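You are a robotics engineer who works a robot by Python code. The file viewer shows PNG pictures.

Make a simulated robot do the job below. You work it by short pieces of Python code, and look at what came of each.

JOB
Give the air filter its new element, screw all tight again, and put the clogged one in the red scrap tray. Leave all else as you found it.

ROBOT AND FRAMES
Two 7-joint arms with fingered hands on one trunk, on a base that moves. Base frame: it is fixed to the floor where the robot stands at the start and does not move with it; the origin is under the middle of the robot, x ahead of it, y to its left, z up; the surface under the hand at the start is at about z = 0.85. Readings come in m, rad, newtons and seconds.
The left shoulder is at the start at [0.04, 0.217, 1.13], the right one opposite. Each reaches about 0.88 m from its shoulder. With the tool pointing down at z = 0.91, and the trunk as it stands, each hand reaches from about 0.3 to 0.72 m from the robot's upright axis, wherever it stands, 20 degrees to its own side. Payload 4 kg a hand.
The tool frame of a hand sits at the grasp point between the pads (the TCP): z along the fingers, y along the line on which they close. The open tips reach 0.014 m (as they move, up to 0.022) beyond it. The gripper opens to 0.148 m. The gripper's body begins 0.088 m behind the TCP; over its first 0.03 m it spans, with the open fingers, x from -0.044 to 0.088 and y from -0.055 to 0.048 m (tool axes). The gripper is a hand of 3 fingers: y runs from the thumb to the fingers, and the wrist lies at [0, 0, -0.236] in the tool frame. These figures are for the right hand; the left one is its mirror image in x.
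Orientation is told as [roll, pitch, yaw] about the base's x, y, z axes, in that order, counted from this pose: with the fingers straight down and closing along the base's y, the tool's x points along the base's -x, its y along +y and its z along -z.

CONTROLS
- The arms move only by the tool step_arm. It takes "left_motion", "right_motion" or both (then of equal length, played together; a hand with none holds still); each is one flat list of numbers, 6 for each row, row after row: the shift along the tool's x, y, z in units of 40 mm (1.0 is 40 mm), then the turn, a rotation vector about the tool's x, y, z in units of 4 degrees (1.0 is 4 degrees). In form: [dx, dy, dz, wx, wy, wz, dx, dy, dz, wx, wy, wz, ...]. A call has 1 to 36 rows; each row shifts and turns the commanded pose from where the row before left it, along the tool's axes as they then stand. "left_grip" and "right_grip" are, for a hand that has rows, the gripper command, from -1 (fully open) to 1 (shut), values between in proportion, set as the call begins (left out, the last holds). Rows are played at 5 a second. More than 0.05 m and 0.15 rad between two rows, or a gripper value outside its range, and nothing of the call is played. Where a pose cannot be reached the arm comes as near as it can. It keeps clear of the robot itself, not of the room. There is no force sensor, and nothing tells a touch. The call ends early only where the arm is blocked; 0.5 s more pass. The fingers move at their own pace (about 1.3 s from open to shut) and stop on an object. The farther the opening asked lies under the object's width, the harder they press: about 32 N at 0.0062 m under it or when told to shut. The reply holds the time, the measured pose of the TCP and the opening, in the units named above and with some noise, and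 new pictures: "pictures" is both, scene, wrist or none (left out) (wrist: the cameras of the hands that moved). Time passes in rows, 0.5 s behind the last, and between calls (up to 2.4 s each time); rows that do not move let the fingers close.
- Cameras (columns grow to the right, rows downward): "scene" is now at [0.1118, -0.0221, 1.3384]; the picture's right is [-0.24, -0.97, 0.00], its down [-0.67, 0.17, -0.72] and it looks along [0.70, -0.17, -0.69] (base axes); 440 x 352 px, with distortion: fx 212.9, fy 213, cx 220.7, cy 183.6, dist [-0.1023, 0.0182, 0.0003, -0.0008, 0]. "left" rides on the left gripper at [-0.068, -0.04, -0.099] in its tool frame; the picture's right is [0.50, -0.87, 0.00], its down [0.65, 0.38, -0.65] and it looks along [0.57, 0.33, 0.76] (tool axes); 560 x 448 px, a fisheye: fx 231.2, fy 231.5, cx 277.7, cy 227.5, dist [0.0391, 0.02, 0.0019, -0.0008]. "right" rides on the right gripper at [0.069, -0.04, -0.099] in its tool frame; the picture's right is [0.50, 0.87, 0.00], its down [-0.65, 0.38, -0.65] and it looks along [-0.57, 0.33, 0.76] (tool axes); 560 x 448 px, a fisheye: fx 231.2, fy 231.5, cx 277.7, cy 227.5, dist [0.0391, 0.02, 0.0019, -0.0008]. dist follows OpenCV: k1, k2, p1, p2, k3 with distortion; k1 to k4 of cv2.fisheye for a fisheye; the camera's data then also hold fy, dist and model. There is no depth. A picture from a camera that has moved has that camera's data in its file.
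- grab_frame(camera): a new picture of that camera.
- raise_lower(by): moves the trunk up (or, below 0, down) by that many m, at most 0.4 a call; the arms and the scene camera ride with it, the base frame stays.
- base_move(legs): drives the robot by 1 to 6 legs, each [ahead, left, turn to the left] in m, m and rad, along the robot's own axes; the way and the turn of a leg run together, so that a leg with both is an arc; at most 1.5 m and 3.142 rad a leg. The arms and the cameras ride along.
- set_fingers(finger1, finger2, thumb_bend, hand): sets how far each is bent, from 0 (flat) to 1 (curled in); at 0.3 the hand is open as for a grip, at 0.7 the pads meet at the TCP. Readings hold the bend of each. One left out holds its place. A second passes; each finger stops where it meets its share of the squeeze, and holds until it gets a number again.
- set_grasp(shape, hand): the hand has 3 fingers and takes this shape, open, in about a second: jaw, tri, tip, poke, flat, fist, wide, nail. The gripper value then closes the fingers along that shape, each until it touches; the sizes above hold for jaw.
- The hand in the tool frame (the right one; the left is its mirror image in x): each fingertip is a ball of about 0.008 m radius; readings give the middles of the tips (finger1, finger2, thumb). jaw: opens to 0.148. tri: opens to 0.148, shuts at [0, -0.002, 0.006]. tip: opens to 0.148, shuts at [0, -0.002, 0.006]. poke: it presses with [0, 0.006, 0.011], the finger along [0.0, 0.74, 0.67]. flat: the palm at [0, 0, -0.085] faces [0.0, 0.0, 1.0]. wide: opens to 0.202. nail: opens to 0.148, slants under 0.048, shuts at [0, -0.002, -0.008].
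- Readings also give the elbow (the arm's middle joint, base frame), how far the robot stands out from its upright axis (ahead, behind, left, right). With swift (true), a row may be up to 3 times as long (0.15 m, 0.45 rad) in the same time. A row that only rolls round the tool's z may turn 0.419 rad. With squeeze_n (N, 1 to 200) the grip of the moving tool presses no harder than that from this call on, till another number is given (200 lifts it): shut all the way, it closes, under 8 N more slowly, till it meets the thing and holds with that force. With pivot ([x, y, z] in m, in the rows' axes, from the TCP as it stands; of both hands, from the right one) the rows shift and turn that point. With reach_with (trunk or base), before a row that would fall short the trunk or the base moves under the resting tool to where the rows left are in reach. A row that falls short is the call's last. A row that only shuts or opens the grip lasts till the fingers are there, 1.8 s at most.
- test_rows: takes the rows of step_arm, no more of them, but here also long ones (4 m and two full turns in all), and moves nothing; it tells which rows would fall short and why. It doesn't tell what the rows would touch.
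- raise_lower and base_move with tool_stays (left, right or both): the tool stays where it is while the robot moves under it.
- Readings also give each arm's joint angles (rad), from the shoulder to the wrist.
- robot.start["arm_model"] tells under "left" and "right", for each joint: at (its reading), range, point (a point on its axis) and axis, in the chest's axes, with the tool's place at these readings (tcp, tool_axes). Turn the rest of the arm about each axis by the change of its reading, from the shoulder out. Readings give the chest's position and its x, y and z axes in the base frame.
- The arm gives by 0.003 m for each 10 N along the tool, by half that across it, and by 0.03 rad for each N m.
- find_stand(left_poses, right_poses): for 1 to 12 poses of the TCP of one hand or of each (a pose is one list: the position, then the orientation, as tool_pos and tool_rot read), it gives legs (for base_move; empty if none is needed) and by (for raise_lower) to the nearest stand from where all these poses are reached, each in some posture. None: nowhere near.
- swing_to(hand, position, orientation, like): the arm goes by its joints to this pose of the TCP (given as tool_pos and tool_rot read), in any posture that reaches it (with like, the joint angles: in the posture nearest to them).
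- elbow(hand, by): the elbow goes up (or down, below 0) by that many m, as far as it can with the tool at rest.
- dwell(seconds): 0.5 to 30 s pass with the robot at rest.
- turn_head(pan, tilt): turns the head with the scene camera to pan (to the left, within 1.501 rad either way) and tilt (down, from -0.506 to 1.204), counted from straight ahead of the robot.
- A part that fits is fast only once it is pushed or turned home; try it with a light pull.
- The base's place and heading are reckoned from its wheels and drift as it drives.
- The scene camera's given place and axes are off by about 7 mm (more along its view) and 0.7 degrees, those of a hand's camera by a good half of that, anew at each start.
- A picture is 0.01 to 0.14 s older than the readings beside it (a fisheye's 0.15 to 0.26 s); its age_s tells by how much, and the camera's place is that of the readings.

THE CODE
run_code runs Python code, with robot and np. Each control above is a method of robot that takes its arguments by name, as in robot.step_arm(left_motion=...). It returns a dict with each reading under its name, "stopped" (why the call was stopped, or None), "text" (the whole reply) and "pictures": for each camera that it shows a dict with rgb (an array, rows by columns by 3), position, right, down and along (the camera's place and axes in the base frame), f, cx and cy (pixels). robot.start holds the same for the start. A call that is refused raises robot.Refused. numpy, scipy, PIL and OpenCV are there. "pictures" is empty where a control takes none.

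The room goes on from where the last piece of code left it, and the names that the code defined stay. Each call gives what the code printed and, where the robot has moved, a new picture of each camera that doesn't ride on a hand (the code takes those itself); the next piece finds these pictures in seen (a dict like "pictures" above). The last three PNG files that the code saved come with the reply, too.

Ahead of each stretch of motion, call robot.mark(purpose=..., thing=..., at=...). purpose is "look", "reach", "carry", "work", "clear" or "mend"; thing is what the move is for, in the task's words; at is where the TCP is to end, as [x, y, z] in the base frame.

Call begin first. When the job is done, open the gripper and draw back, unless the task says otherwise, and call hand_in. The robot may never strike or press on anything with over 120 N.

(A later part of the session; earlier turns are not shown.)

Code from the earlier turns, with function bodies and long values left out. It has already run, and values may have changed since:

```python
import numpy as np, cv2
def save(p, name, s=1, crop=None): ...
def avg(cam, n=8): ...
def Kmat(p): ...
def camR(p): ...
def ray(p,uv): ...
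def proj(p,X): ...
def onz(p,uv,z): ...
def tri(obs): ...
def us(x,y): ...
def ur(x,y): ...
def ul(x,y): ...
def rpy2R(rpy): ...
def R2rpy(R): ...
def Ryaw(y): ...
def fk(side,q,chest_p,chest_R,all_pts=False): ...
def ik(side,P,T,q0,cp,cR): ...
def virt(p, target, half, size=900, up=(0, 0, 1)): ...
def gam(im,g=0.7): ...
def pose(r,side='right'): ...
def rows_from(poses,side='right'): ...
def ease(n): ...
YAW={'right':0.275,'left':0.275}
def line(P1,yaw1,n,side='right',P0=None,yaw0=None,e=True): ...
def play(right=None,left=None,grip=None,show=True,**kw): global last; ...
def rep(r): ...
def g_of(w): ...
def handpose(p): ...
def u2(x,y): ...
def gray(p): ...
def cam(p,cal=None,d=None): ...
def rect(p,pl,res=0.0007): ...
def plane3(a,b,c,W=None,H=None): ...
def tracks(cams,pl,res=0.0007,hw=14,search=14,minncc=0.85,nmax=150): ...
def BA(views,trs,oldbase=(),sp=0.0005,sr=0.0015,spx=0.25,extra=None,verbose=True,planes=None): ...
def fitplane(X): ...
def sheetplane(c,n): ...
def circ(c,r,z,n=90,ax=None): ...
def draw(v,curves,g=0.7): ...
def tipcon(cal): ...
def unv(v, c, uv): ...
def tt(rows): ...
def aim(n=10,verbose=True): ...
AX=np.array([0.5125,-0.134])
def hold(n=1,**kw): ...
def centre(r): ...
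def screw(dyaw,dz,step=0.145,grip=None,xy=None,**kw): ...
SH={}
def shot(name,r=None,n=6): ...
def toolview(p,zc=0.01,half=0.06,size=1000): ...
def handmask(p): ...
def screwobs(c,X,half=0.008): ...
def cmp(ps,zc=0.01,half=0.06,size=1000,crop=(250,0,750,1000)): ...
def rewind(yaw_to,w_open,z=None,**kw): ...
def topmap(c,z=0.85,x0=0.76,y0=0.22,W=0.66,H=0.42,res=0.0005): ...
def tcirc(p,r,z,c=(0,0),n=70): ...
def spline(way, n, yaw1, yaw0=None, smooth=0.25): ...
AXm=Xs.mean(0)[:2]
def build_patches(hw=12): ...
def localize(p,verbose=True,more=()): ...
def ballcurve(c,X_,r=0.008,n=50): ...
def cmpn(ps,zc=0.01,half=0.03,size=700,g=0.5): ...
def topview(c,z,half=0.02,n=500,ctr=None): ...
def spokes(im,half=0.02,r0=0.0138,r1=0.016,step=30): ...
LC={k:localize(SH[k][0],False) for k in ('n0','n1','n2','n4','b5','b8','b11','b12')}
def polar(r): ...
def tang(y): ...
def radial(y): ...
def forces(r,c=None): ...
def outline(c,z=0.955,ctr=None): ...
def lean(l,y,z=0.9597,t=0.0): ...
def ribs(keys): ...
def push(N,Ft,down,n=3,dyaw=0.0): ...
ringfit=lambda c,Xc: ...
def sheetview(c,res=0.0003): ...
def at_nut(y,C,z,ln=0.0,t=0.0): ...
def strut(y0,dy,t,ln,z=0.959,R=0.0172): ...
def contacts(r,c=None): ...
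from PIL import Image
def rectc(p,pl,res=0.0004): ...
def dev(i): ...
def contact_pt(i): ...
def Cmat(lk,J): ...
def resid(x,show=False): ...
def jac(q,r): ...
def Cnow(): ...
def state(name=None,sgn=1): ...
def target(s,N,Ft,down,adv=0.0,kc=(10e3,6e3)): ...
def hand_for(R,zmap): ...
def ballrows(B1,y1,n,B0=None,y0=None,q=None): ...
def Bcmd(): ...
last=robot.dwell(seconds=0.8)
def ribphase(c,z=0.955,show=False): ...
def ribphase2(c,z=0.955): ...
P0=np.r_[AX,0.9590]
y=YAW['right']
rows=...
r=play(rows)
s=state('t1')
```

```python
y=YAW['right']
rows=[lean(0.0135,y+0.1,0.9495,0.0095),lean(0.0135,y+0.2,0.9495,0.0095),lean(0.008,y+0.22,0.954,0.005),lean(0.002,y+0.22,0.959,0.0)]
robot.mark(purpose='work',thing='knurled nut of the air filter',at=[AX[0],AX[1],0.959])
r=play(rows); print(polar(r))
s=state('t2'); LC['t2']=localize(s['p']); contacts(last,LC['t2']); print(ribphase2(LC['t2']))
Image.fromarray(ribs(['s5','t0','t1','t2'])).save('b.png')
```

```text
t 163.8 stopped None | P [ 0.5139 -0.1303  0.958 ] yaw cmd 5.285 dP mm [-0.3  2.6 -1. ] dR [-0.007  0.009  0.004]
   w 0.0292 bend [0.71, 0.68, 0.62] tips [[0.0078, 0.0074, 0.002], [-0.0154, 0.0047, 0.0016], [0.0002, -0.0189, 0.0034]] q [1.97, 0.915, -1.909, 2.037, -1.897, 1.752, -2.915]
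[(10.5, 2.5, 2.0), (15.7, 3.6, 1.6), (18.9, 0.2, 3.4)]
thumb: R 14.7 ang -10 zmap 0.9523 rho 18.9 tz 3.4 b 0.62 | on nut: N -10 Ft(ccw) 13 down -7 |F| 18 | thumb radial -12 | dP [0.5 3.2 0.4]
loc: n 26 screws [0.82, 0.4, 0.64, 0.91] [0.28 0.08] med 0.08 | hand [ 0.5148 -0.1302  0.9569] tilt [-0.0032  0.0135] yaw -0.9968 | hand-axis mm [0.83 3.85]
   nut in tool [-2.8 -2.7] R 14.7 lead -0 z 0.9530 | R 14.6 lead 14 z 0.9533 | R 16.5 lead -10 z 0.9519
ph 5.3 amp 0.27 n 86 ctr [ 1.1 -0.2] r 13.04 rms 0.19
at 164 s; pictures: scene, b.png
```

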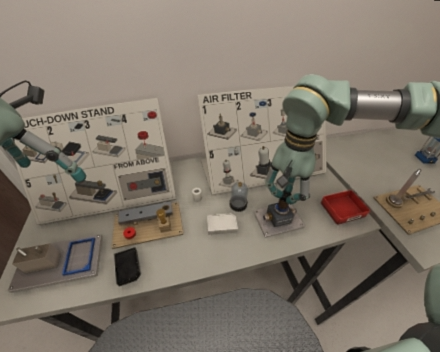

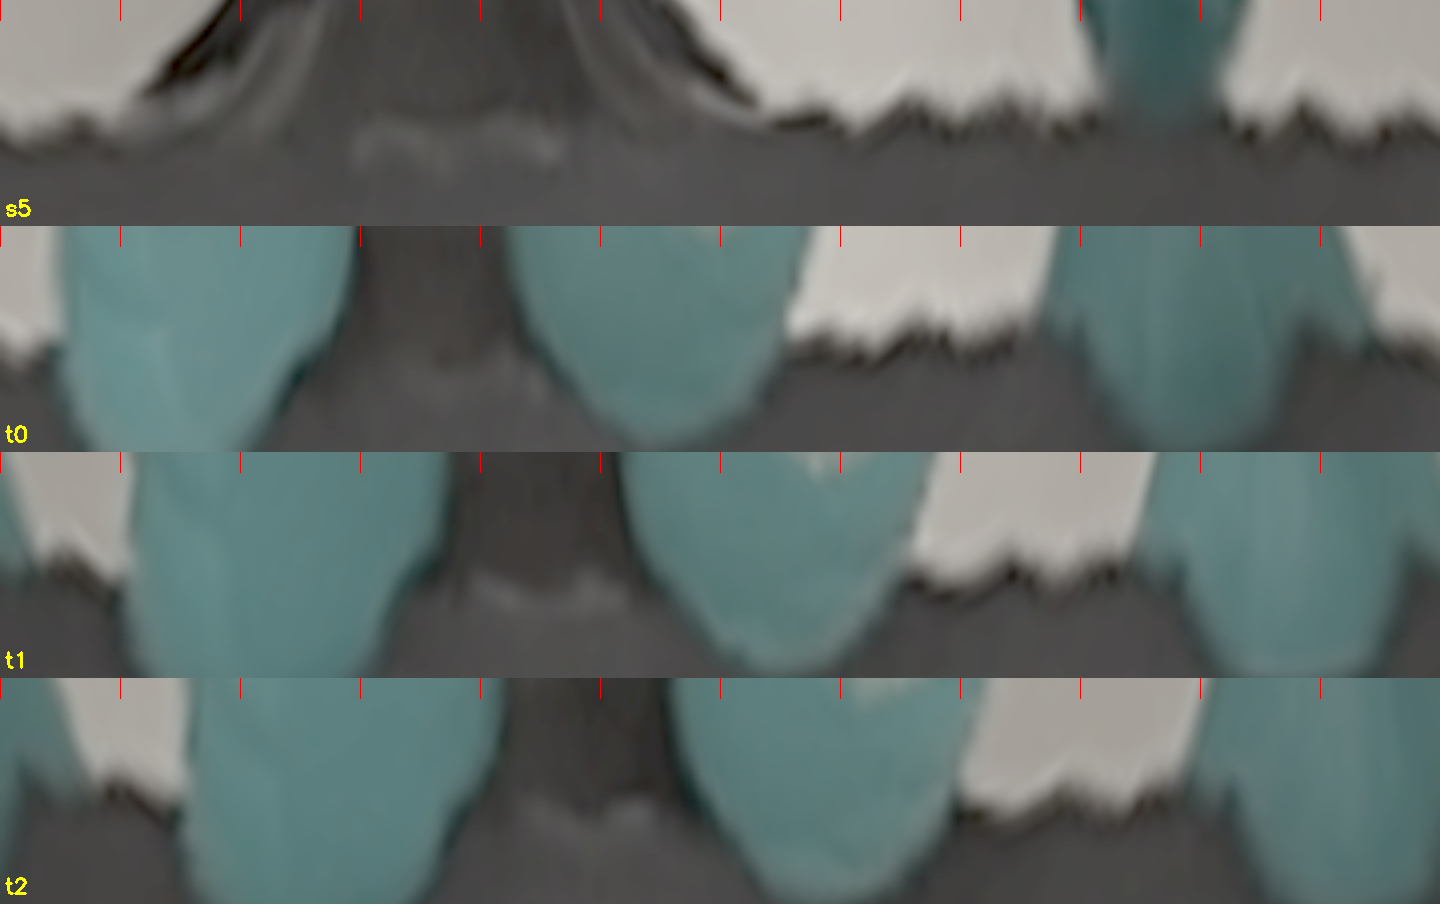

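```python
robot.mark(purpose='work',thing='knurled nut of the air filter',at=[AX[0],AX[1],0.959])
y=YAW['right']; P0=np.r_[AX,0.9595]
r=play([(P0,y),(P0,y)]+line(P0,-0.75,15,P0=P0,e=False),grip=g_of(0.044))
s=state('t3'); LC['t3']=localize(s['p']); contacts(last,LC['t3']); print(ribphase2(LC['t3']))
r=play([(P0,-0.75)]*3+line(P0,-0.35,3,P0=P0,yaw0=-0.75,e=False),grip=g_of(0.0205)); print(polar(r))
s=state('t4'); LC['t4']=localize(s['p']); contacts(last,LC['t4']); print(ribphase2(LC['t4']))
Image.fromarray(ribs(['t2','t3','t4'])).save('b.png')
save(gam(toolview(s['p'],half=0.04)['rgb'],0.6),'a.png')
```

```text
t 167.8 stopped None | P [ 0.514  -0.1342  0.958 ] yaw cmd -0.750 dP mm [ 1.5 -0.2 -1.5] dR [0.002 0.001 0.008]
   w 0.0427 bend [0.58, 0.59, 0.59] tips [[0.0263, 0.0146, 0.0057], [-0.0261, 0.014, 0.0057], [-0.0005, -0.0298, 0.0056]] q [1.419, 0.915, -1.152, 2.051, -2.424, 2.396, 2.803]
thumb: R 29.2 ang 6 zmap 0.9500 rho 29.8 tz 5.6 b 0.59 | on nut: N -5 Ft(ccw) -12 down -5 |F| 14 | thumb radial -6 | dP [ 2.1 -1.2 -0. ]
loc: n 38 screws [0.79, 0.37, 0.79, 0.9] [0.25 0.09 0.15] med 0.09 | hand [ 0.5148 -0.1337  0.9558] tilt [0.0006 0.0033] yaw -0.7276 | hand-axis mm [0.89 0.37]
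   nut in tool [ 0.4 -0.9] R 30.2 lead -2 z 0.9483 | R 30.4 lead 1 z 0.9482 | R 28.9 lead 1 z 0.9484
ph 4.6 amp 0.39 n 144 ctr [0.8 0.4] r 13.12 rms 0.08
t 170.3 stopped None | P [ 0.5118 -0.1332  0.9586] yaw cmd -0.350 dP mm [-0.7  0.8 -0.9] dR [ 0.009  0.003 -0.003]
   w 0.0255 bend [0.66, 0.67, 0.63] tips [[0.0144, 0.0103, 0.0038], [-0.0144, 0.0056, 0.0028], [0.0005, -0.0179, 0.004]] q [1.463, 0.93, -1.21, 2.051, -2.351, 2.318, 2.463]
[(17.6, 1.7, 3.8), (15.3, 2.4, 2.8), (17.9, 0.5, 4.0)]
thumb: R 16.9 ang -1 zmap 0.9514 rho 17.9 tz 4.0 b 0.63 | on nut: N -4 Ft(ccw) -0 down -2 |F| 4 | thumb radial -3 | dP [ 0.1  0.8 -0.1]
loc: n 17 screws [0.69, 0.84, 0.9] [0.21 0.39] med 0.08 | hand [ 0.5133 -0.1336  0.9579] tilt [0.0096 0.0052] yaw -0.356 | hand-axis mm [-0.64  0.46]
   nut in tool [-0.8 -0.2] R 18.5 lead 1 z 0.9525 | R 14.8 lead 2 z 0.9532 | R 17.7 lead -3 z 0.9520
ph 20.8 amp 0.30 n 101 ctr [1.2 0.6] r 13.10 rms 0.23
at 170 s; pictures: scene, b.png, a.png
```

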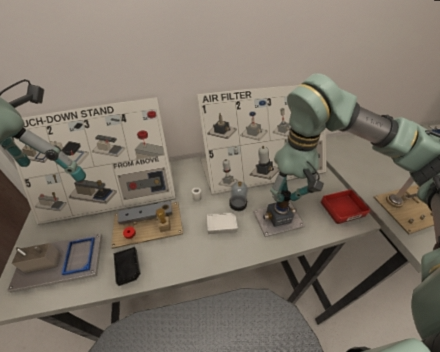

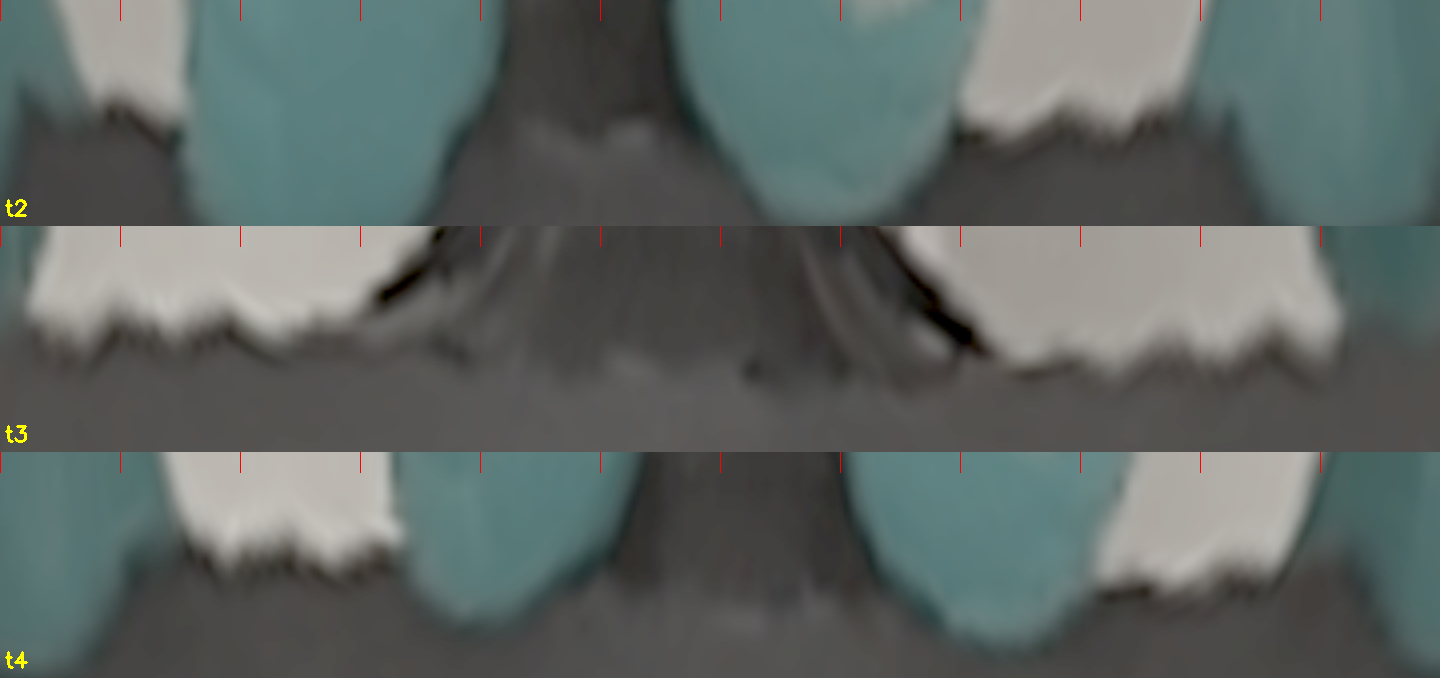

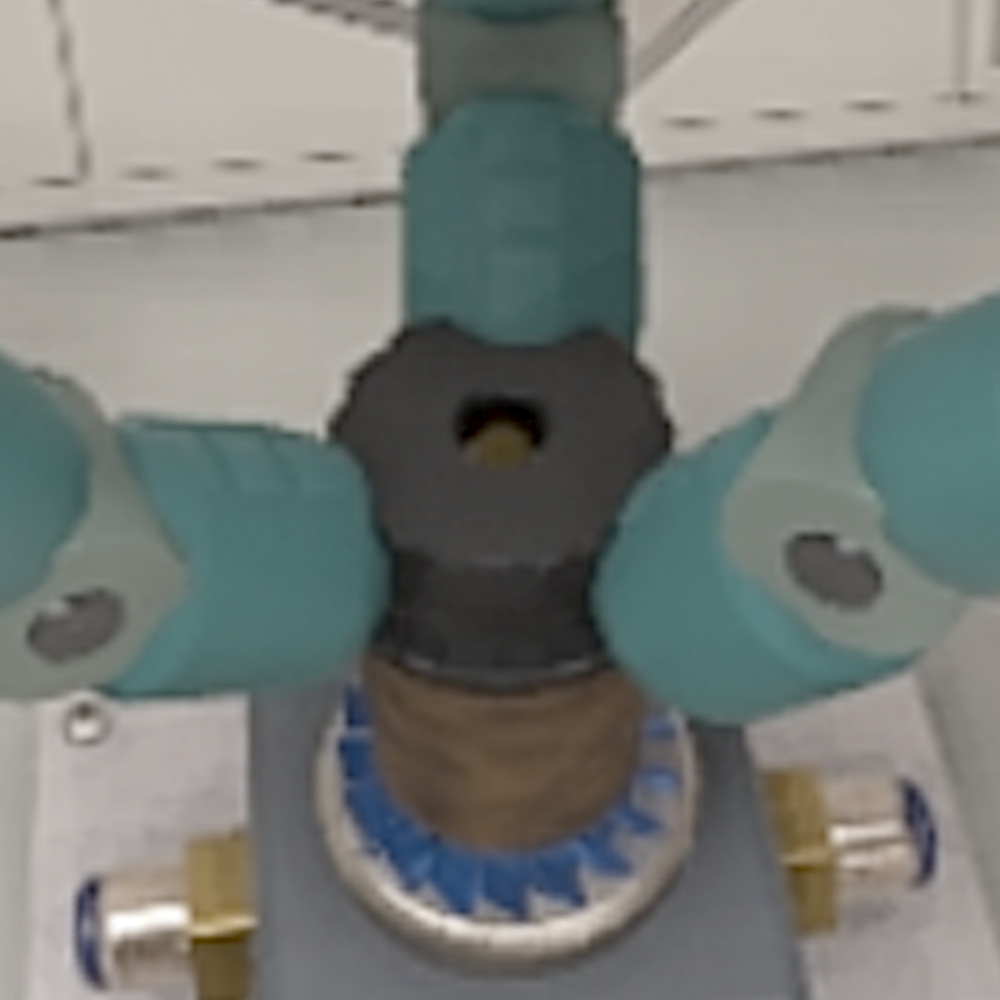

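```python
r=screw(1.2,0,step=0.2); print(polar(r))
s=state('t5'); LC['t5']=localize(s['p']); contacts(last,LC['t5']); print(ribphase2(LC['t5']))
pl=polar(r)
if max(abs(pl[0][1]),abs(pl[1][1]))<4.5:
    r=screw(5.15-YAW['right'],0,step=0.3); print(polar(r))
    s=state('t6'); LC['t6']=localize(s['p']); contacts(last,LC['t6']); print(ribphase2(LC['t6']))
save(gam(toolview(s['p'],half=0.04)['rgb'],0.6),'a.png')
```

```text
t 172.4 stopped None | P [ 0.5129 -0.1334  0.9589] yaw cmd 0.850 dP mm [ 0.4  0.6 -0.6] dR [-0.001  0.008  0.004]
   w 0.0256 bend [0.66, 0.68, 0.63] tips [[0.0164, 0.0069, 0.0041], [-0.0114, 0.0082, 0.003], [0.0005, -0.0179, 0.004]] q [1.616, 0.944, -1.417, 2.042, -2.199, 2.149, 1.356]
[(17.7, -2.2, 4.1), (14.0, -1.4, 3.0), (17.9, 0.5, 4.0)]
thumb: R 18.8 ang 2 zmap 0.9530 rho 17.9 tz 4.0 b 0.63 | on nut: N 3 Ft(ccw) -2 down 3 |F| 4 | thumb radial 3 | dP [1.2 0.3 1.5]
loc: n 33 screws [0.34, 0.83, 0.91, 0.49] [0.3  0.42] med 0.1 | hand [ 0.5141 -0.134   0.958 ] tilt [-0.0017  0.009 ] yaw 0.8538 | hand-axis mm [0.21 0.11]
   nut in tool [0.2 0.1] R 17.6 lead -0 z 0.9522 | R 14.2 lead -1 z 0.9531 | R 18.0 lead 1 z 0.9521
ph 1.6 amp 0.37 n 62 ctr [0.  0.7] r 13.12 rms 0.15
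t 176.2 stopped None | P [ 0.5124 -0.1323  0.96  ] yaw cmd 5.150 dP mm [-0.1  1.7  0.5] dR [ 0.002 -0.005  0.006]
   w 0.0254 bend [0.66, 0.67, 0.63] tips [[0.0144, 0.0081, 0.0043], [-0.0132, 0.0065, 0.0032], [0.0005, -0.0183, 0.0049]] q [1.974, 0.93, -1.895, 2.051, -1.908, 1.758, -2.782]
[(16.5, -0.2, 4.3), (14.7, 1.0, 3.2), (18.3, 0.5, 4.9)]
thumb: R 15.8 ang -1 zmap 0.9521 rho 18.3 tz 4.9 b 0.63 | on nut: N -7 Ft(ccw) -2 down 0 |F| 8 | thumb radial -7 | dP [2.  0.7 1.5]
loc: n 31 screws [0.76, 0.47, 0.65, 0.91] [0.34 0.08] med 0.07 | hand [ 0.5143 -0.1334  0.9588] tilt [ 0.0078 -0.0037] yaw -1.1329 | hand-axis mm [0.35 0.68]
   nut in tool [-0.5 -0.6] R 17.3 lead -1 z 0.9529 | R 14.6 lead 3 z 0.9538 | R 17.7 lead -2 z 0.9520
ph 8.3 amp 0.34 n 103 ctr [ 1.5 -0.8] r 13.19 rms 0.14
at 176 s; pictures: scene, a.png
```

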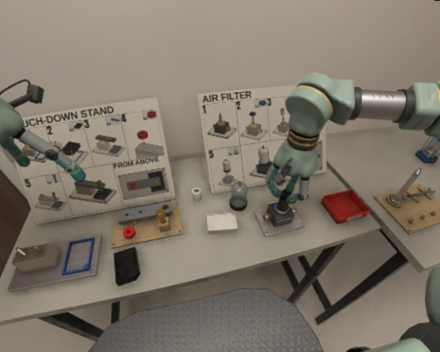

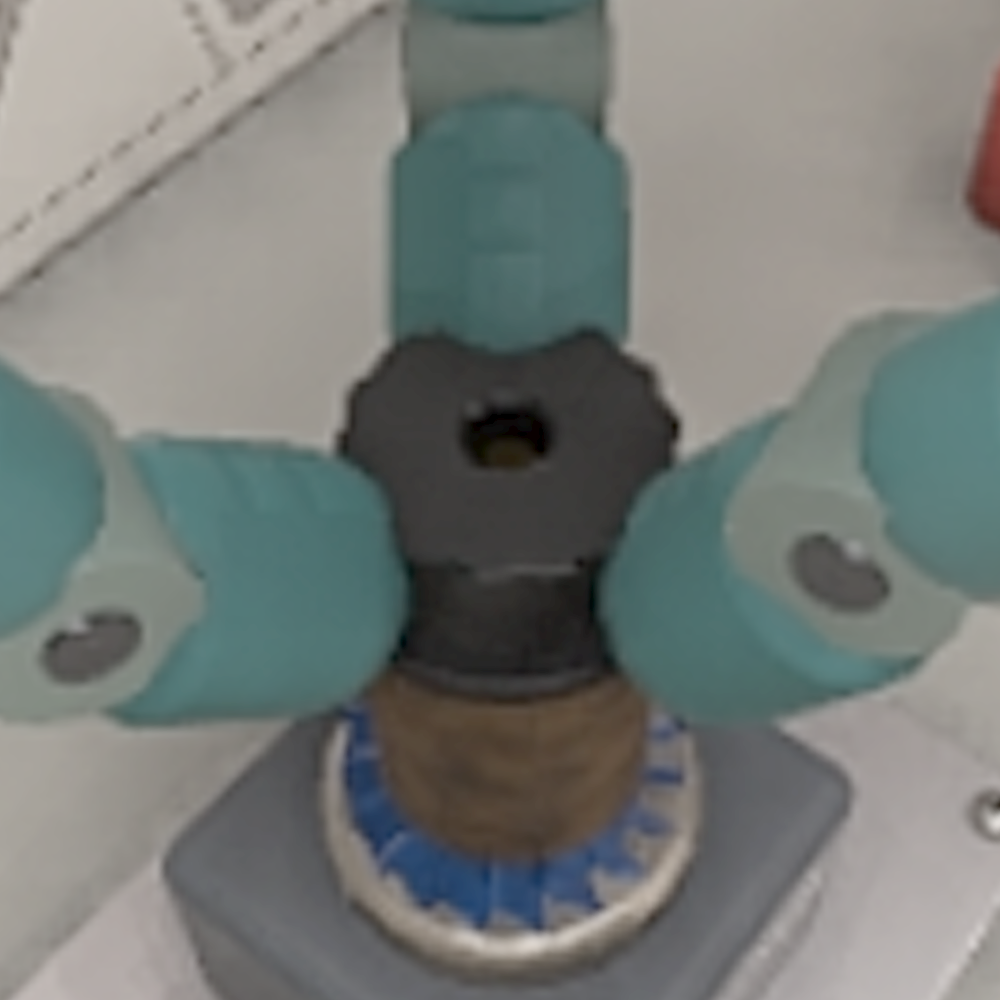

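```python
def stroke(z0,y0,y1,dz_end,w=0.0205,nend=5,step=0.3,nclose=3,xy=None,**kw):
    P0=np.r_[AX if xy is None else xy,z0]; sg=np.sign(y1-y0); ym=y1-sg*0.145*nend; n=int(np.ceil(abs(ym-y0)/step))
    rows=[(P0,y0)]*nclose+line(P0,ym,n,P0=P0,yaw0=y0,e=False)
    if nend: rows+=line(P0+[0,0,dz_end],y1,nend,P0=P0,yaw0=ym,e=False)
    return play(rows,grip=g_of(w),**kw)
def back(y1,z,w=0.042,xy=None):
    y=YAW['right']; P0=np.r_[AX if xy is None else xy,z]; n=int(np.ceil(abs(y1-y)/0.41))
    return play([(P0,y)]*2+line(P0,y1,n,P0=P0,e=False),grip=g_of(w))
robot.mark(purpose='work',thing='knurled nut of the air filter',at=[AX[0],AX[1],0.965])
r=back(-0.75,0.9603)
s=state('u0'); LC['u0']=localize(s['p']); print(ribphase2(LC['u0'],0.956))
r=stroke(0.9603,-0.75,5.2,0.0045); print(polar(r))
s=state('u1'); LC['u1']=localize(s['p']); contacts(last,LC['u1']); print(ribphase2(LC['u1'],0.957))
save(np.hstack([gam(toolview(SH[k][0],half=0.035,size=700)['rgb'],0.6) for k in ('t6','u1')]),'a.png')
```

```text
t 181.1 stopped None | P [ 0.5137 -0.1333  0.9574] yaw cmd -0.750 dP mm [ 1.2  0.7 -2.9] dR [0.004 0.002 0.006]
   w 0.0431 bend [0.58, 0.59, 0.58] tips [[0.0249, 0.0144, 0.0057], [-0.0246, 0.015, 0.0047], [-0.0002, -0.0295, 0.0062]] q [1.391, 0.915, -1.14, 2.053, -2.438, 2.388, 2.806]
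thumb: R 27.4 ang 6 zmap 0.9489 rho 29.5 tz 6.2 b 0.58 | on nut: N -17 Ft(ccw) -18 down -15 |F| 29 | thumb radial -19 | dP [ 3.3 -0.3 -1.2]
loc: n 38 screws [0.74, 0.43, 0.74, 0.9] [0.21 0.05 0.08] med 0.07 | hand [ 0.5155 -0.1332  0.9565] tilt [0.0037 0.0033] yaw -0.7326 | hand-axis mm [1.54 0.9 ]
ph 8.4 amp 0.33 n 142 ctr [0.7 0.4] r 13.12 rms 0.06
t 187.6 stopped None | P [ 0.5133 -0.1334  0.9609] yaw cmd 5.200 dP mm [ 0.8  0.6 -3.9] dR [ 0.002 -0.009  0.002]
   w 0.0276 bend [0.66, 0.66, 0.63] tips [[0.0138, 0.0095, 0.0047], [-0.0154, 0.0082, 0.0044], [-0.0003, -0.0181, 0.0038]] q [1.967, 0.934, -1.906, 2.063, -1.918, 1.74, -2.812]
[(16.7, 1.3, 4.7), (17.4, 0.6, 4.4), (18.1, -0.3, 3.8)]
thumb: R 16.3 ang 5 zmap 0.9541 rho 18.1 tz 3.8 b 0.63 | on nut: N -19 Ft(ccw) -3 down -19 |F| 27 | thumb radial -19 | dP [ 1.7 -0.1 -2.8]
loc: n 30 screws [0.79, 0.34, 0.73, 0.91] [0.27 0.11 0.19] med 0.08 | hand [ 0.5144 -0.1339  0.9595] tilt [ 0.0037 -0.0075] yaw -1.082 | hand-axis mm [0.47 0.16]
   nut in tool [ 0.1 -0.5] R 17.0 lead -2 z 0.9531 | R 17.8 lead 1 z 0.9534 | R 17.6 lead 0 z 0.9537
ph 11.3 amp 0.38 n 101 ctr [ 0.5 -0.1] r 13.05 rms 0.15
at 188 s; pictures: scene, a.png
```

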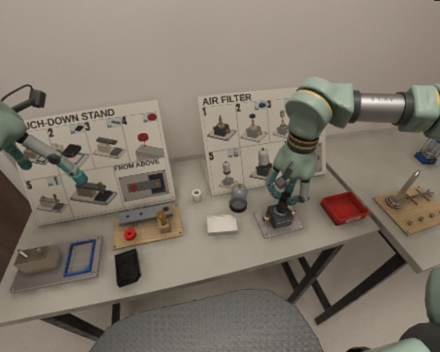

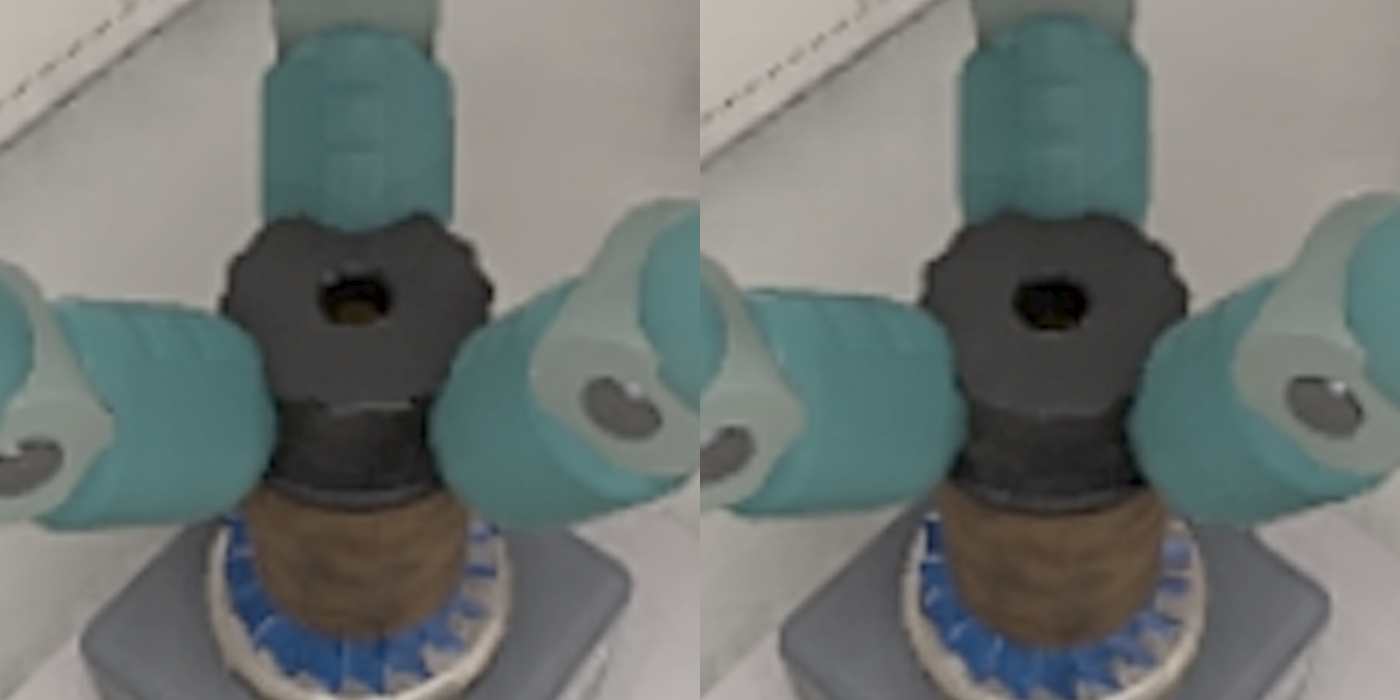

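```python
robot.mark(purpose='work',thing='knurled nut of the air filter',at=[AX[0],AX[1],0.966])
r=back(-0.75,0.9612)
s=state('u2'); LC['u2']=localize(s['p']); print(ribphase2(LC['u2'],0.957))
r=stroke(0.9612,-0.75,5.2,0.0045); print(polar(r))
s=state('u3'); LC['u3']=localize(s['p']); contacts(last,LC['u3']); print(ribphase2(LC['u3'],0.958))
save(np.hstack([gam(toolview(SH[k][0],half=0.035,size=700)['rgb'],0.6) for k in ('u1','u3')]),'a.png')
```

```text
t 191.6 stopped None | P [ 0.5145 -0.1339  0.9574] yaw cmd -0.750 dP mm [ 2.   0.1 -3.8] dR [ 0.001 -0.001  0.004]
   w 0.0418 bend [0.58, 0.58, 0.59] tips [[0.0263, 0.0144, 0.0063], [-0.0263, 0.0153, 0.0054], [-0.0001, -0.0292, 0.0067]] q [1.388, 0.913, -1.136, 2.054, -2.45, 2.398, 2.803]
thumb: R 27.4 ang 7 zmap 0.9488 rho 29.2 tz 6.7 b 0.59 | on nut: N -18 Ft(ccw) -20 down -18 |F| 32 | thumb radial -20 | dP [ 3.4 -0.8 -1.8]
loc: n 39 screws [0.76, 0.43, 0.79, 0.88] [0.22 0.11 0.17] med 0.1 | hand [ 0.5155 -0.134   0.9572] tilt [-0.0018 -0.    ] yaw -0.7286 | hand-axis mm [1.59 0.11]
ph 11.3 amp 0.32 n 147 ctr [0.6 0.5] r 13.13 rms 0.07
t 198.0 stopped None | P [ 0.5131 -0.1346  0.9603] yaw cmd 5.200 dP mm [ 0.6 -0.6 -5.4] dR [-0.001 -0.002  0.002]
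   w 0.0266 bend [0.67, 0.68, 0.63] tips [[0.0129, 0.0078, 0.0026], [-0.0122, 0.0065, 0.0035], [0.0, -0.0172, 0.0036]] q [1.962, 0.932, -1.904, 2.058, -1.918, 1.747, -2.817]
[(15.1, 0.3, 2.6), (13.8, 0.5, 3.5), (17.2, 0.0, 3.6)]
thumb: R 15.8 ang 4 zmap 0.9558 rho 17.2 tz 3.6 b 0.63 | on nut: N -15 Ft(ccw) -3 down -15 |F| 22 | thumb radial -15 | dP [ 1.5 -0.4 -2.4]
loc: n 31 screws [0.78, 0.42, 0.78, 0.9] [0.04 0.31 0.23] med 0.08 | hand [ 0.5142 -0.1348  0.9595] tilt [ 0.0007 -0.0015] yaw -1.0873 | hand-axis mm [ 0.29 -0.79]
   nut in tool [0.8 0.1] R 14.3 lead -1 z 0.9551 | R 14.5 lead -2 z 0.9542 | R 17.3 lead 3 z 0.9541
ph 12.7 amp 0.29 n 94 ctr [ 0.4 -0.1] r 13.06 rms 0.17
at 198 s; pictures: scene, a.png
```

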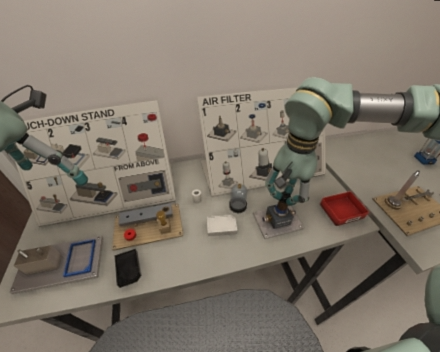

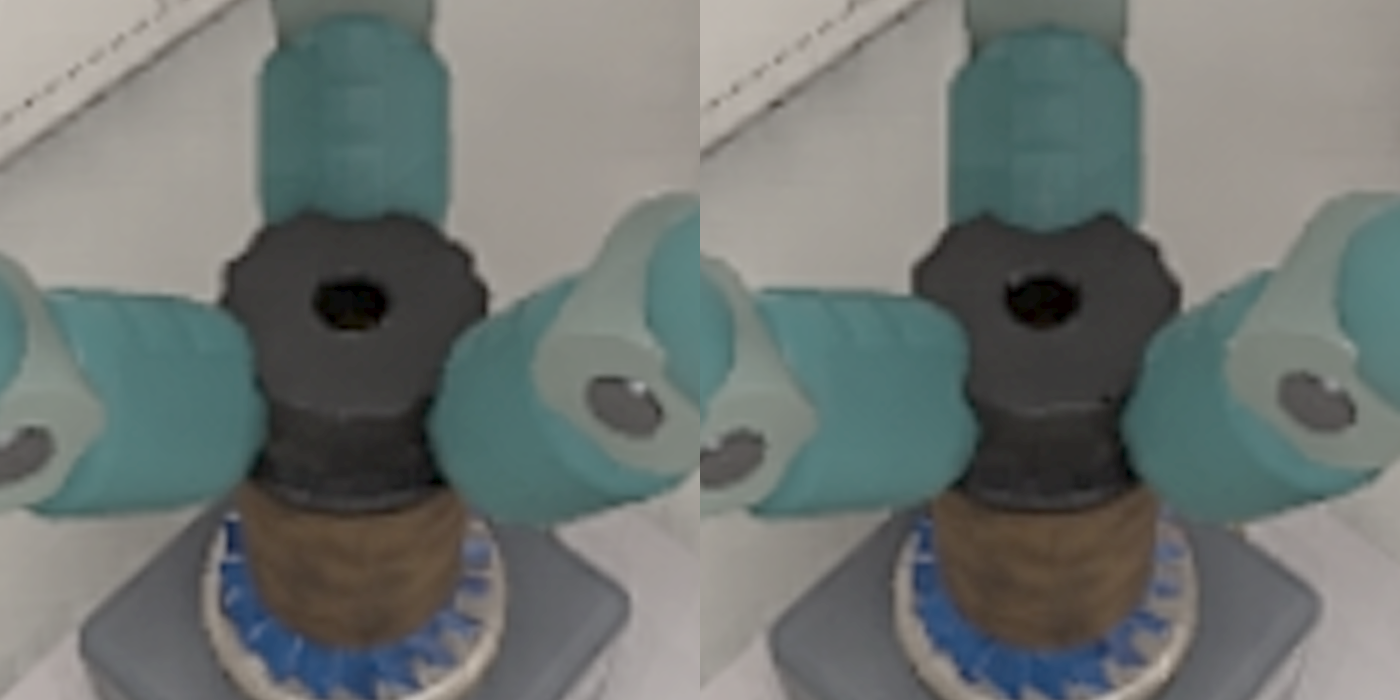

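```python
robot.mark(purpose='work',thing='knurled nut of the air filter',at=[AX[0],AX[1],0.967])
r=back(-0.75,0.9625)
s=state('u4'); LC['u4']=localize(s['p']); print(ribphase2(LC['u4'],0.958))
r=stroke(0.9625,-0.75,1.6,0.005,nend=7); print(polar(r))
s=state('u5'); LC['u5']=localize(s['p']); contacts(last,LC['u5']); print(ribphase2(LC['u5'],0.9583))
save(np.hstack([gam(toolview(SH[k][0],half=0.035,size=700)['rgb'],0.6) for k in ('u3','u5')]),'a.png')
```

```text
t 202.1 stopped None | P [ 0.5132 -0.134   0.9595] yaw cmd -0.750 dP mm [ 0.7  0.  -3. ] dR [ 0.    -0.001  0.007]
   w 0.0434 bend [0.59, 0.58, 0.58] tips [[0.0236, 0.0138, 0.0063], [-0.0261, 0.0154, 0.0059], [-0.0007, -0.0288, 0.0062]] q [1.395, 0.913, -1.138, 2.056, -2.443, 2.398, 2.806]
thumb: R 27.7 ang 6 zmap 0.9508 rho 28.8 tz 6.2 b 0.58 | on nut: N -12 Ft(ccw) -14 down -13 |F| 22 | thumb radial -13 | dP [ 2.1 -0.7 -1.6]
loc: n 39 screws [0.74, 0.45, 0.78, 0.9] [0.08 0.16 0.09] med 0.09 | hand [ 0.5147 -0.1336  0.9587] tilt [0.0005 0.0014] yaw -0.7272 | hand-axis mm [0.73 0.42]
ph 13.6 amp 0.34 n 145 ctr [0.5 0.4] r 13.12 rms 0.06
t 206.3 stopped None | P [ 0.5126 -0.1347  0.9628] yaw cmd 1.600 dP mm [ 0.1 -0.7 -4.7] dR [-0.     0.002  0.002]
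   w 0.024 bend [0.65, 0.65, 0.64] tips [[0.0154, 0.0085, 0.005], [-0.015, 0.0095, 0.0046], [0.0, -0.0182, 0.0054]] q [1.681, 0.953, -1.515, 2.051, -2.14, 2.054, 0.658]
[(17.6, -0.3, 5.0), (17.7, -0.7, 4.6), (18.2, 0.0, 5.4)]
thumb: R 18.9 ang -1 zmap 0.9566 rho 18.2 tz 5.4 b 0.64 | on nut: N 7 Ft(ccw) -1 down -8 |F| 10 | thumb radial 7 | dP [ 0.4 -0.4 -1.6]
loc: n 21 screws [0.76, 0.87] [0.34 0.18] med 0.12 | hand [ 0.5145 -0.1342  0.9623] tilt [0.0015 0.0048] yaw 1.5983 | hand-axis mm [ 0.53 -0.12]
   nut in tool [-0.1  0.5] R 17.5 lead 2 z 0.9555 | R 17.4 lead -1 z 0.9560 | R 18.7 lead -0 z 0.9550
ph 9.9 amp 0.33 n 106 ctr [-0.2 -0.1] r 13.02 rms 0.13
at 206 s; pictures: scene, a.png
```

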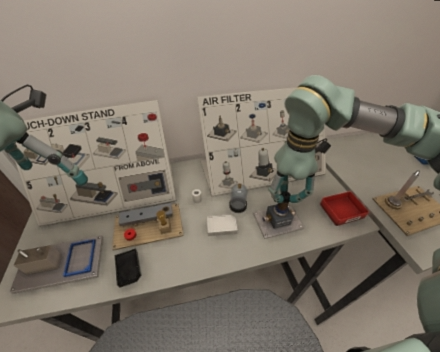

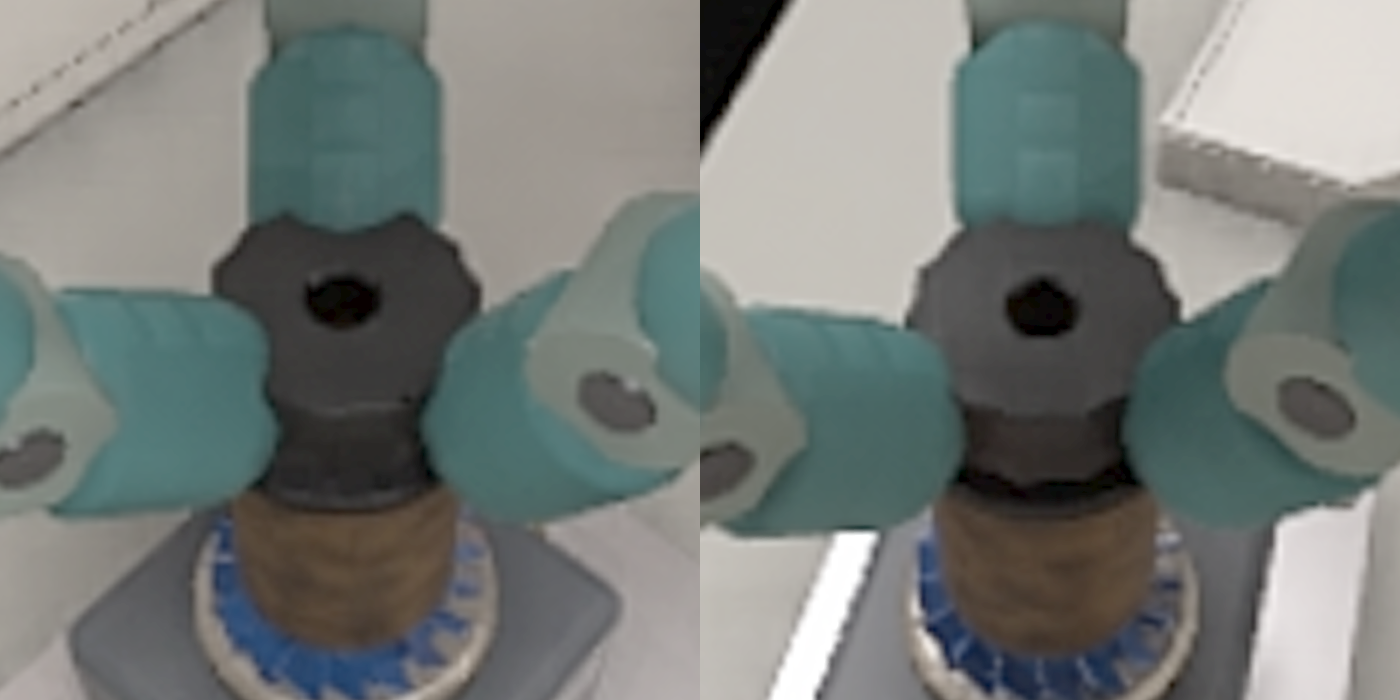

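```python
r=screw(0.87,0.003,step=0.145); print(polar(r))
s=state('u6'); LC['u6']=localize(s['p']); contacts(last,LC['u6']); print(ribphase2(LC['u6'],0.9585))
save(np.hstack([gam(toolview(SH[k][0],half=0.035,size=700)['rgb'],0.6) for k in ('u5','u6')]),'a.png')
```

```text
t 208.2 stopped None | P [ 0.5118 -0.1335  0.964 ] yaw cmd 2.470 dP mm [-0.7  0.5 -6.5] dR [-0.003  0.005  0.005]
   w 0.0231 bend [0.65, 0.65, 0.64] tips [[0.0154, 0.0085, 0.005], [-0.015, 0.0095, 0.0046], [0.0, -0.0168, 0.0042]] q [1.768, 0.949, -1.627, 2.051, -2.068, 1.97, -0.173]
[(17.6, -0.3, 5.0), (17.7, -0.7, 4.6), (16.8, 0.0, 4.2)]
thumb: R 18.7 ang -3 zmap 0.9579 rho 16.8 tz 4.2 b 0.64 | on nut: N 24 Ft(ccw) 9 down -26 |F| 37 | thumb radial 24 | dP [ 1.7  0.8 -4.4]
loc: n 5 screws [0.85, 0.88, 0.84] [0.28 0.13 0.32] med 0.14 | hand [ 0.5151 -0.1336  0.9636] tilt [-0.0003  0.0021] yaw 2.4671 | hand-axis mm [1.16 0.47]
   nut in tool [-0.6  1.1] R 17.6 lead 4 z 0.9567 | R 16.7 lead -2 z 0.9572 | R 17.9 lead -2 z 0.9575
ph 6.4 amp 0.30 n 80 ctr [0.  0.1] r 13.09 rms 0.09
at 208 s; pictures: scene, a.png
```

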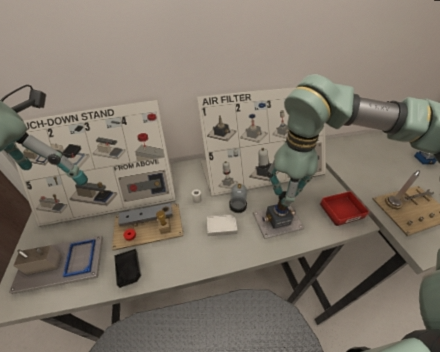

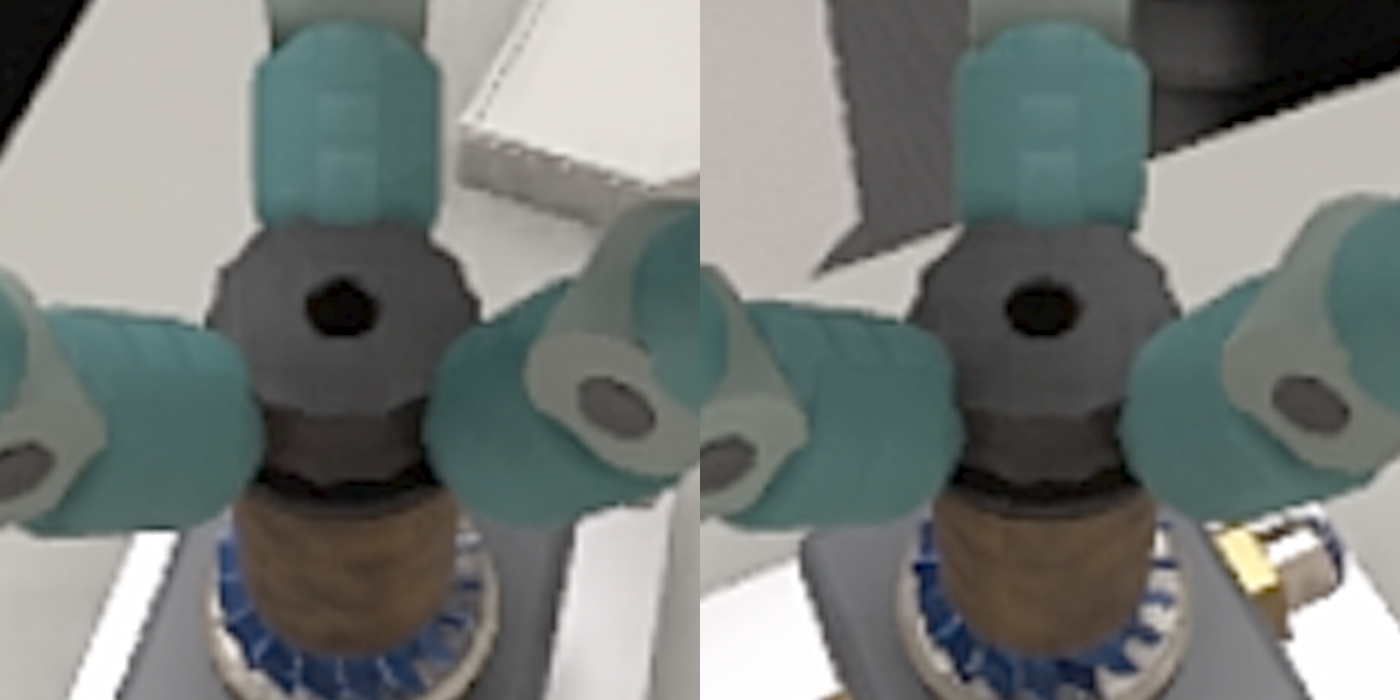

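```python
y=YAW['right']; P1=np.r_[AX,0.9655]
rows=line(P1,y+0.29,2,e=False)+line(P1,5.2-0.435,7,P0=P1,yaw0=y+0.29,e=False)+line(P1+[0,0,0.0045],5.2,3,P0=P1,yaw0=5.2-0.435,e=False)
r=play(rows); print(polar(r))
s=state('u7'); LC['u7']=localize(s['p']); contacts(last,LC['u7']); print(ribphase2(LC['u7'],0.959))
save(np.hstack([gam(toolview(SH[k][0],half=0.035,size=700)['rgb'],0.6) for k in ('u3','u7')]),'a.png')
```

```text
t 211.4 stopped None | P [ 0.5138 -0.1342  0.9653] yaw cmd 5.200 dP mm [ 1.3 -0.2 -4.7] dR [ 0.    -0.002  0.005]
   w 0.024 bend [0.65, 0.66, 0.64] tips [[0.0157, 0.0085, 0.005], [-0.0136, 0.0098, 0.005], [-0.0001, -0.0176, 0.0052]] q [1.998, 0.925, -1.932, 2.053, -1.89, 1.735, -2.824]
[(17.8, -0.5, 5.0), (16.7, -1.7, 5.0), (17.6, -0.1, 5.2)]
thumb: R 15.9 ang 3 zmap 0.9569 rho 17.6 tz 5.2 b 0.64 | on nut: N -23 Ft(ccw) -0 down -24 |F| 33 | thumb radial -23 | dP [ 1.5  0.1 -3.9]
loc: n 31 screws [0.83, 0.53, 0.53, 0.9] [0.32 0.1 ] med 0.08 | hand [ 0.5143 -0.1342  0.9635] tilt [ 0.     -0.0002] yaw -1.0789 | hand-axis mm [ 0.42 -0.18]
   nut in tool [ 0.4 -0.3] R 17.7 lead -1 z 0.9567 | R 17.2 lead 0 z 0.9567 | R 17.3 lead 1 z 0.9565
ph 9.9 amp 0.33 n 101 ctr [0.2 0.1] r 13.10 rms 0.08
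at 211 s; pictures: scene, a.png
```

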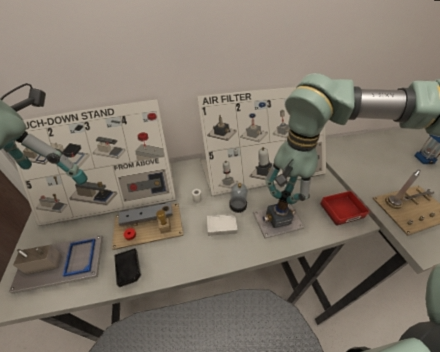

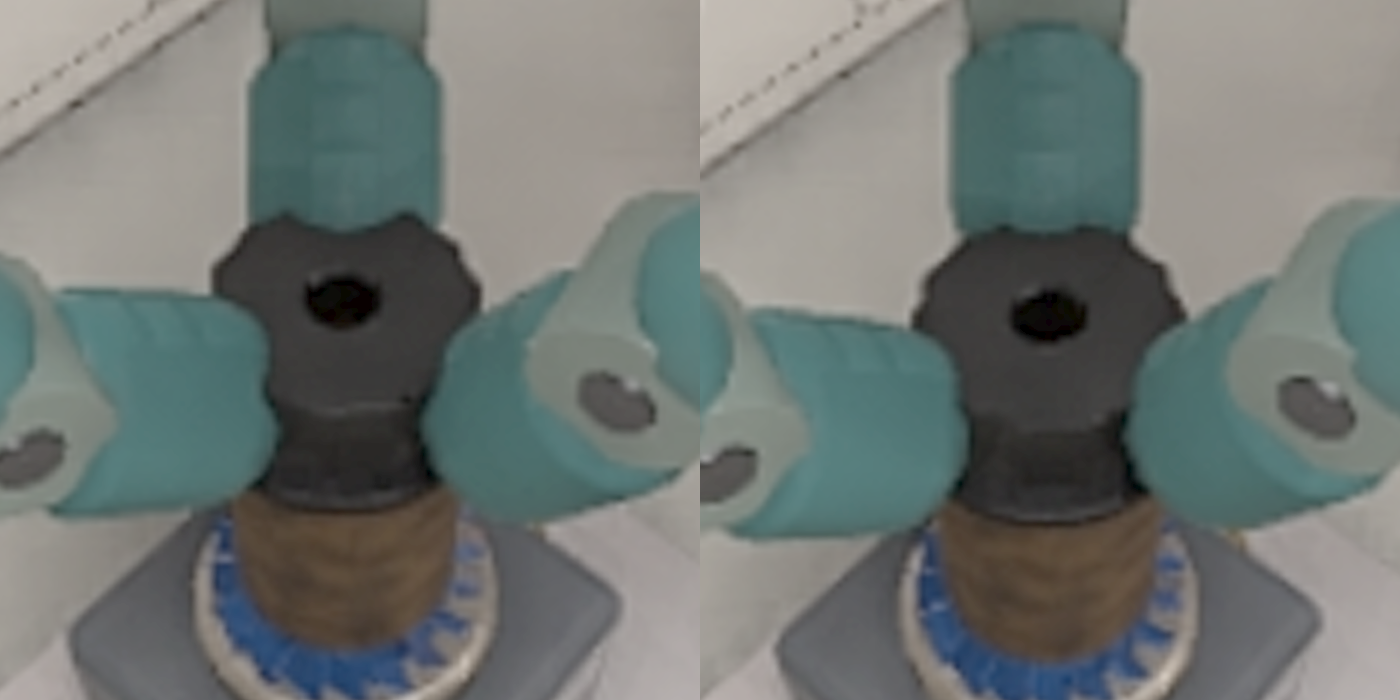

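```python
robot.mark(purpose='work',thing='knurled nut of the air filter',at=[AX[0],AX[1],0.968])
r=back(-0.75,0.963)
s=state('v0'); LC['v0']=localize(s['p']); print(ribphase2(LC['v0'],0.959))
r=stroke(0.963,-0.75,1.6,0.006,nend=4,w=0.02); print(polar(r))
s=state('v1'); LC['v1']=localize(s['p']); contacts(last,LC['v1']); print(ribphase2(LC['v1'],0.9593))
save(np.hstack([gam(toolview(SH[k][0],half=0.035,size=700)['rgb'],0.6) for k in ('u5','v1')]),'a.png')
```

```text
t 215.5 stopped None | P [ 0.5129 -0.1337  0.9604] yaw cmd -0.750 dP mm [ 0.4  0.3 -2.6] dR [-0.002  0.003  0.005]
   w 0.0429 bend [0.58, 0.58, 0.58] tips [[0.0257, 0.0141, 0.0053], [-0.0259, 0.0148, 0.0059], [-0.0003, -0.029, 0.0058]] q [1.391, 0.918, -1.15, 2.058, -2.435, 2.375, 2.817]
thumb: R 29.4 ang 6 zmap 0.9524 rho 29.0 tz 5.8 b 0.58 | on nut: N -2 Ft(ccw) -12 down -6 |F| 13 | thumb radial -3 | dP [ 1.5 -2.1 -0.9]
loc: n 38 screws [0.78, 0.42, 0.74, 0.9] [0.15 0.13 0.07] med 0.08 | hand [ 0.5146 -0.1345  0.9593] tilt [-0.0009  0.0021] yaw -0.73 | hand-axis mm [ 0.72 -0.4 ]
ph 9.8 amp 0.33 n 142 ctr [0.4 0.4] r 13.12 rms 0.07
t 219.2 stopped None | P [ 0.5136 -0.1355  0.9663] yaw cmd 1.600 dP mm [ 1.1 -1.5 -2.7] dR [-0.     0.005 -0.002]
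   w 0.0249 bend [0.65, 0.65, 0.63] tips [[0.016, 0.0096, 0.0048], [-0.0163, 0.0085, 0.0048], [-0.0002, -0.0181, 0.0045]] q [1.681, 0.953, -1.522, 2.049, -2.136, 2.046, 0.663]
[(18.7, 0.3, 4.8), (18.4, 0.8, 4.8), (18.1, -0.2, 4.5)]
thumb: R 19.4 ang 2 zmap 0.9593 rho 18.1 tz 4.5 b 0.63 | on nut: N 10 Ft(ccw) -4 down -9 |F| 14 | thumb radial 10 | dP [ 1.   0.5 -1.2]
loc: n 21 screws [0.82, 0.88] [0.26 0.28] med 0.11 | hand [ 0.5152 -0.1341  0.9654] tilt [0.0003 0.0039] yaw 1.5973 | hand-axis mm [ 1.24 -0.04]
   nut in tool [-0.1  1.2] R 18.1 lead 3 z 0.9588 | R 17.8 lead -3 z 0.9588 | R 19.3 lead -0 z 0.9590
ph 12.8 amp 0.27 n 107 ctr [-1.1  1.5] r 13.31 rms 0.16
at 219 s; pictures: scene, a.png
```

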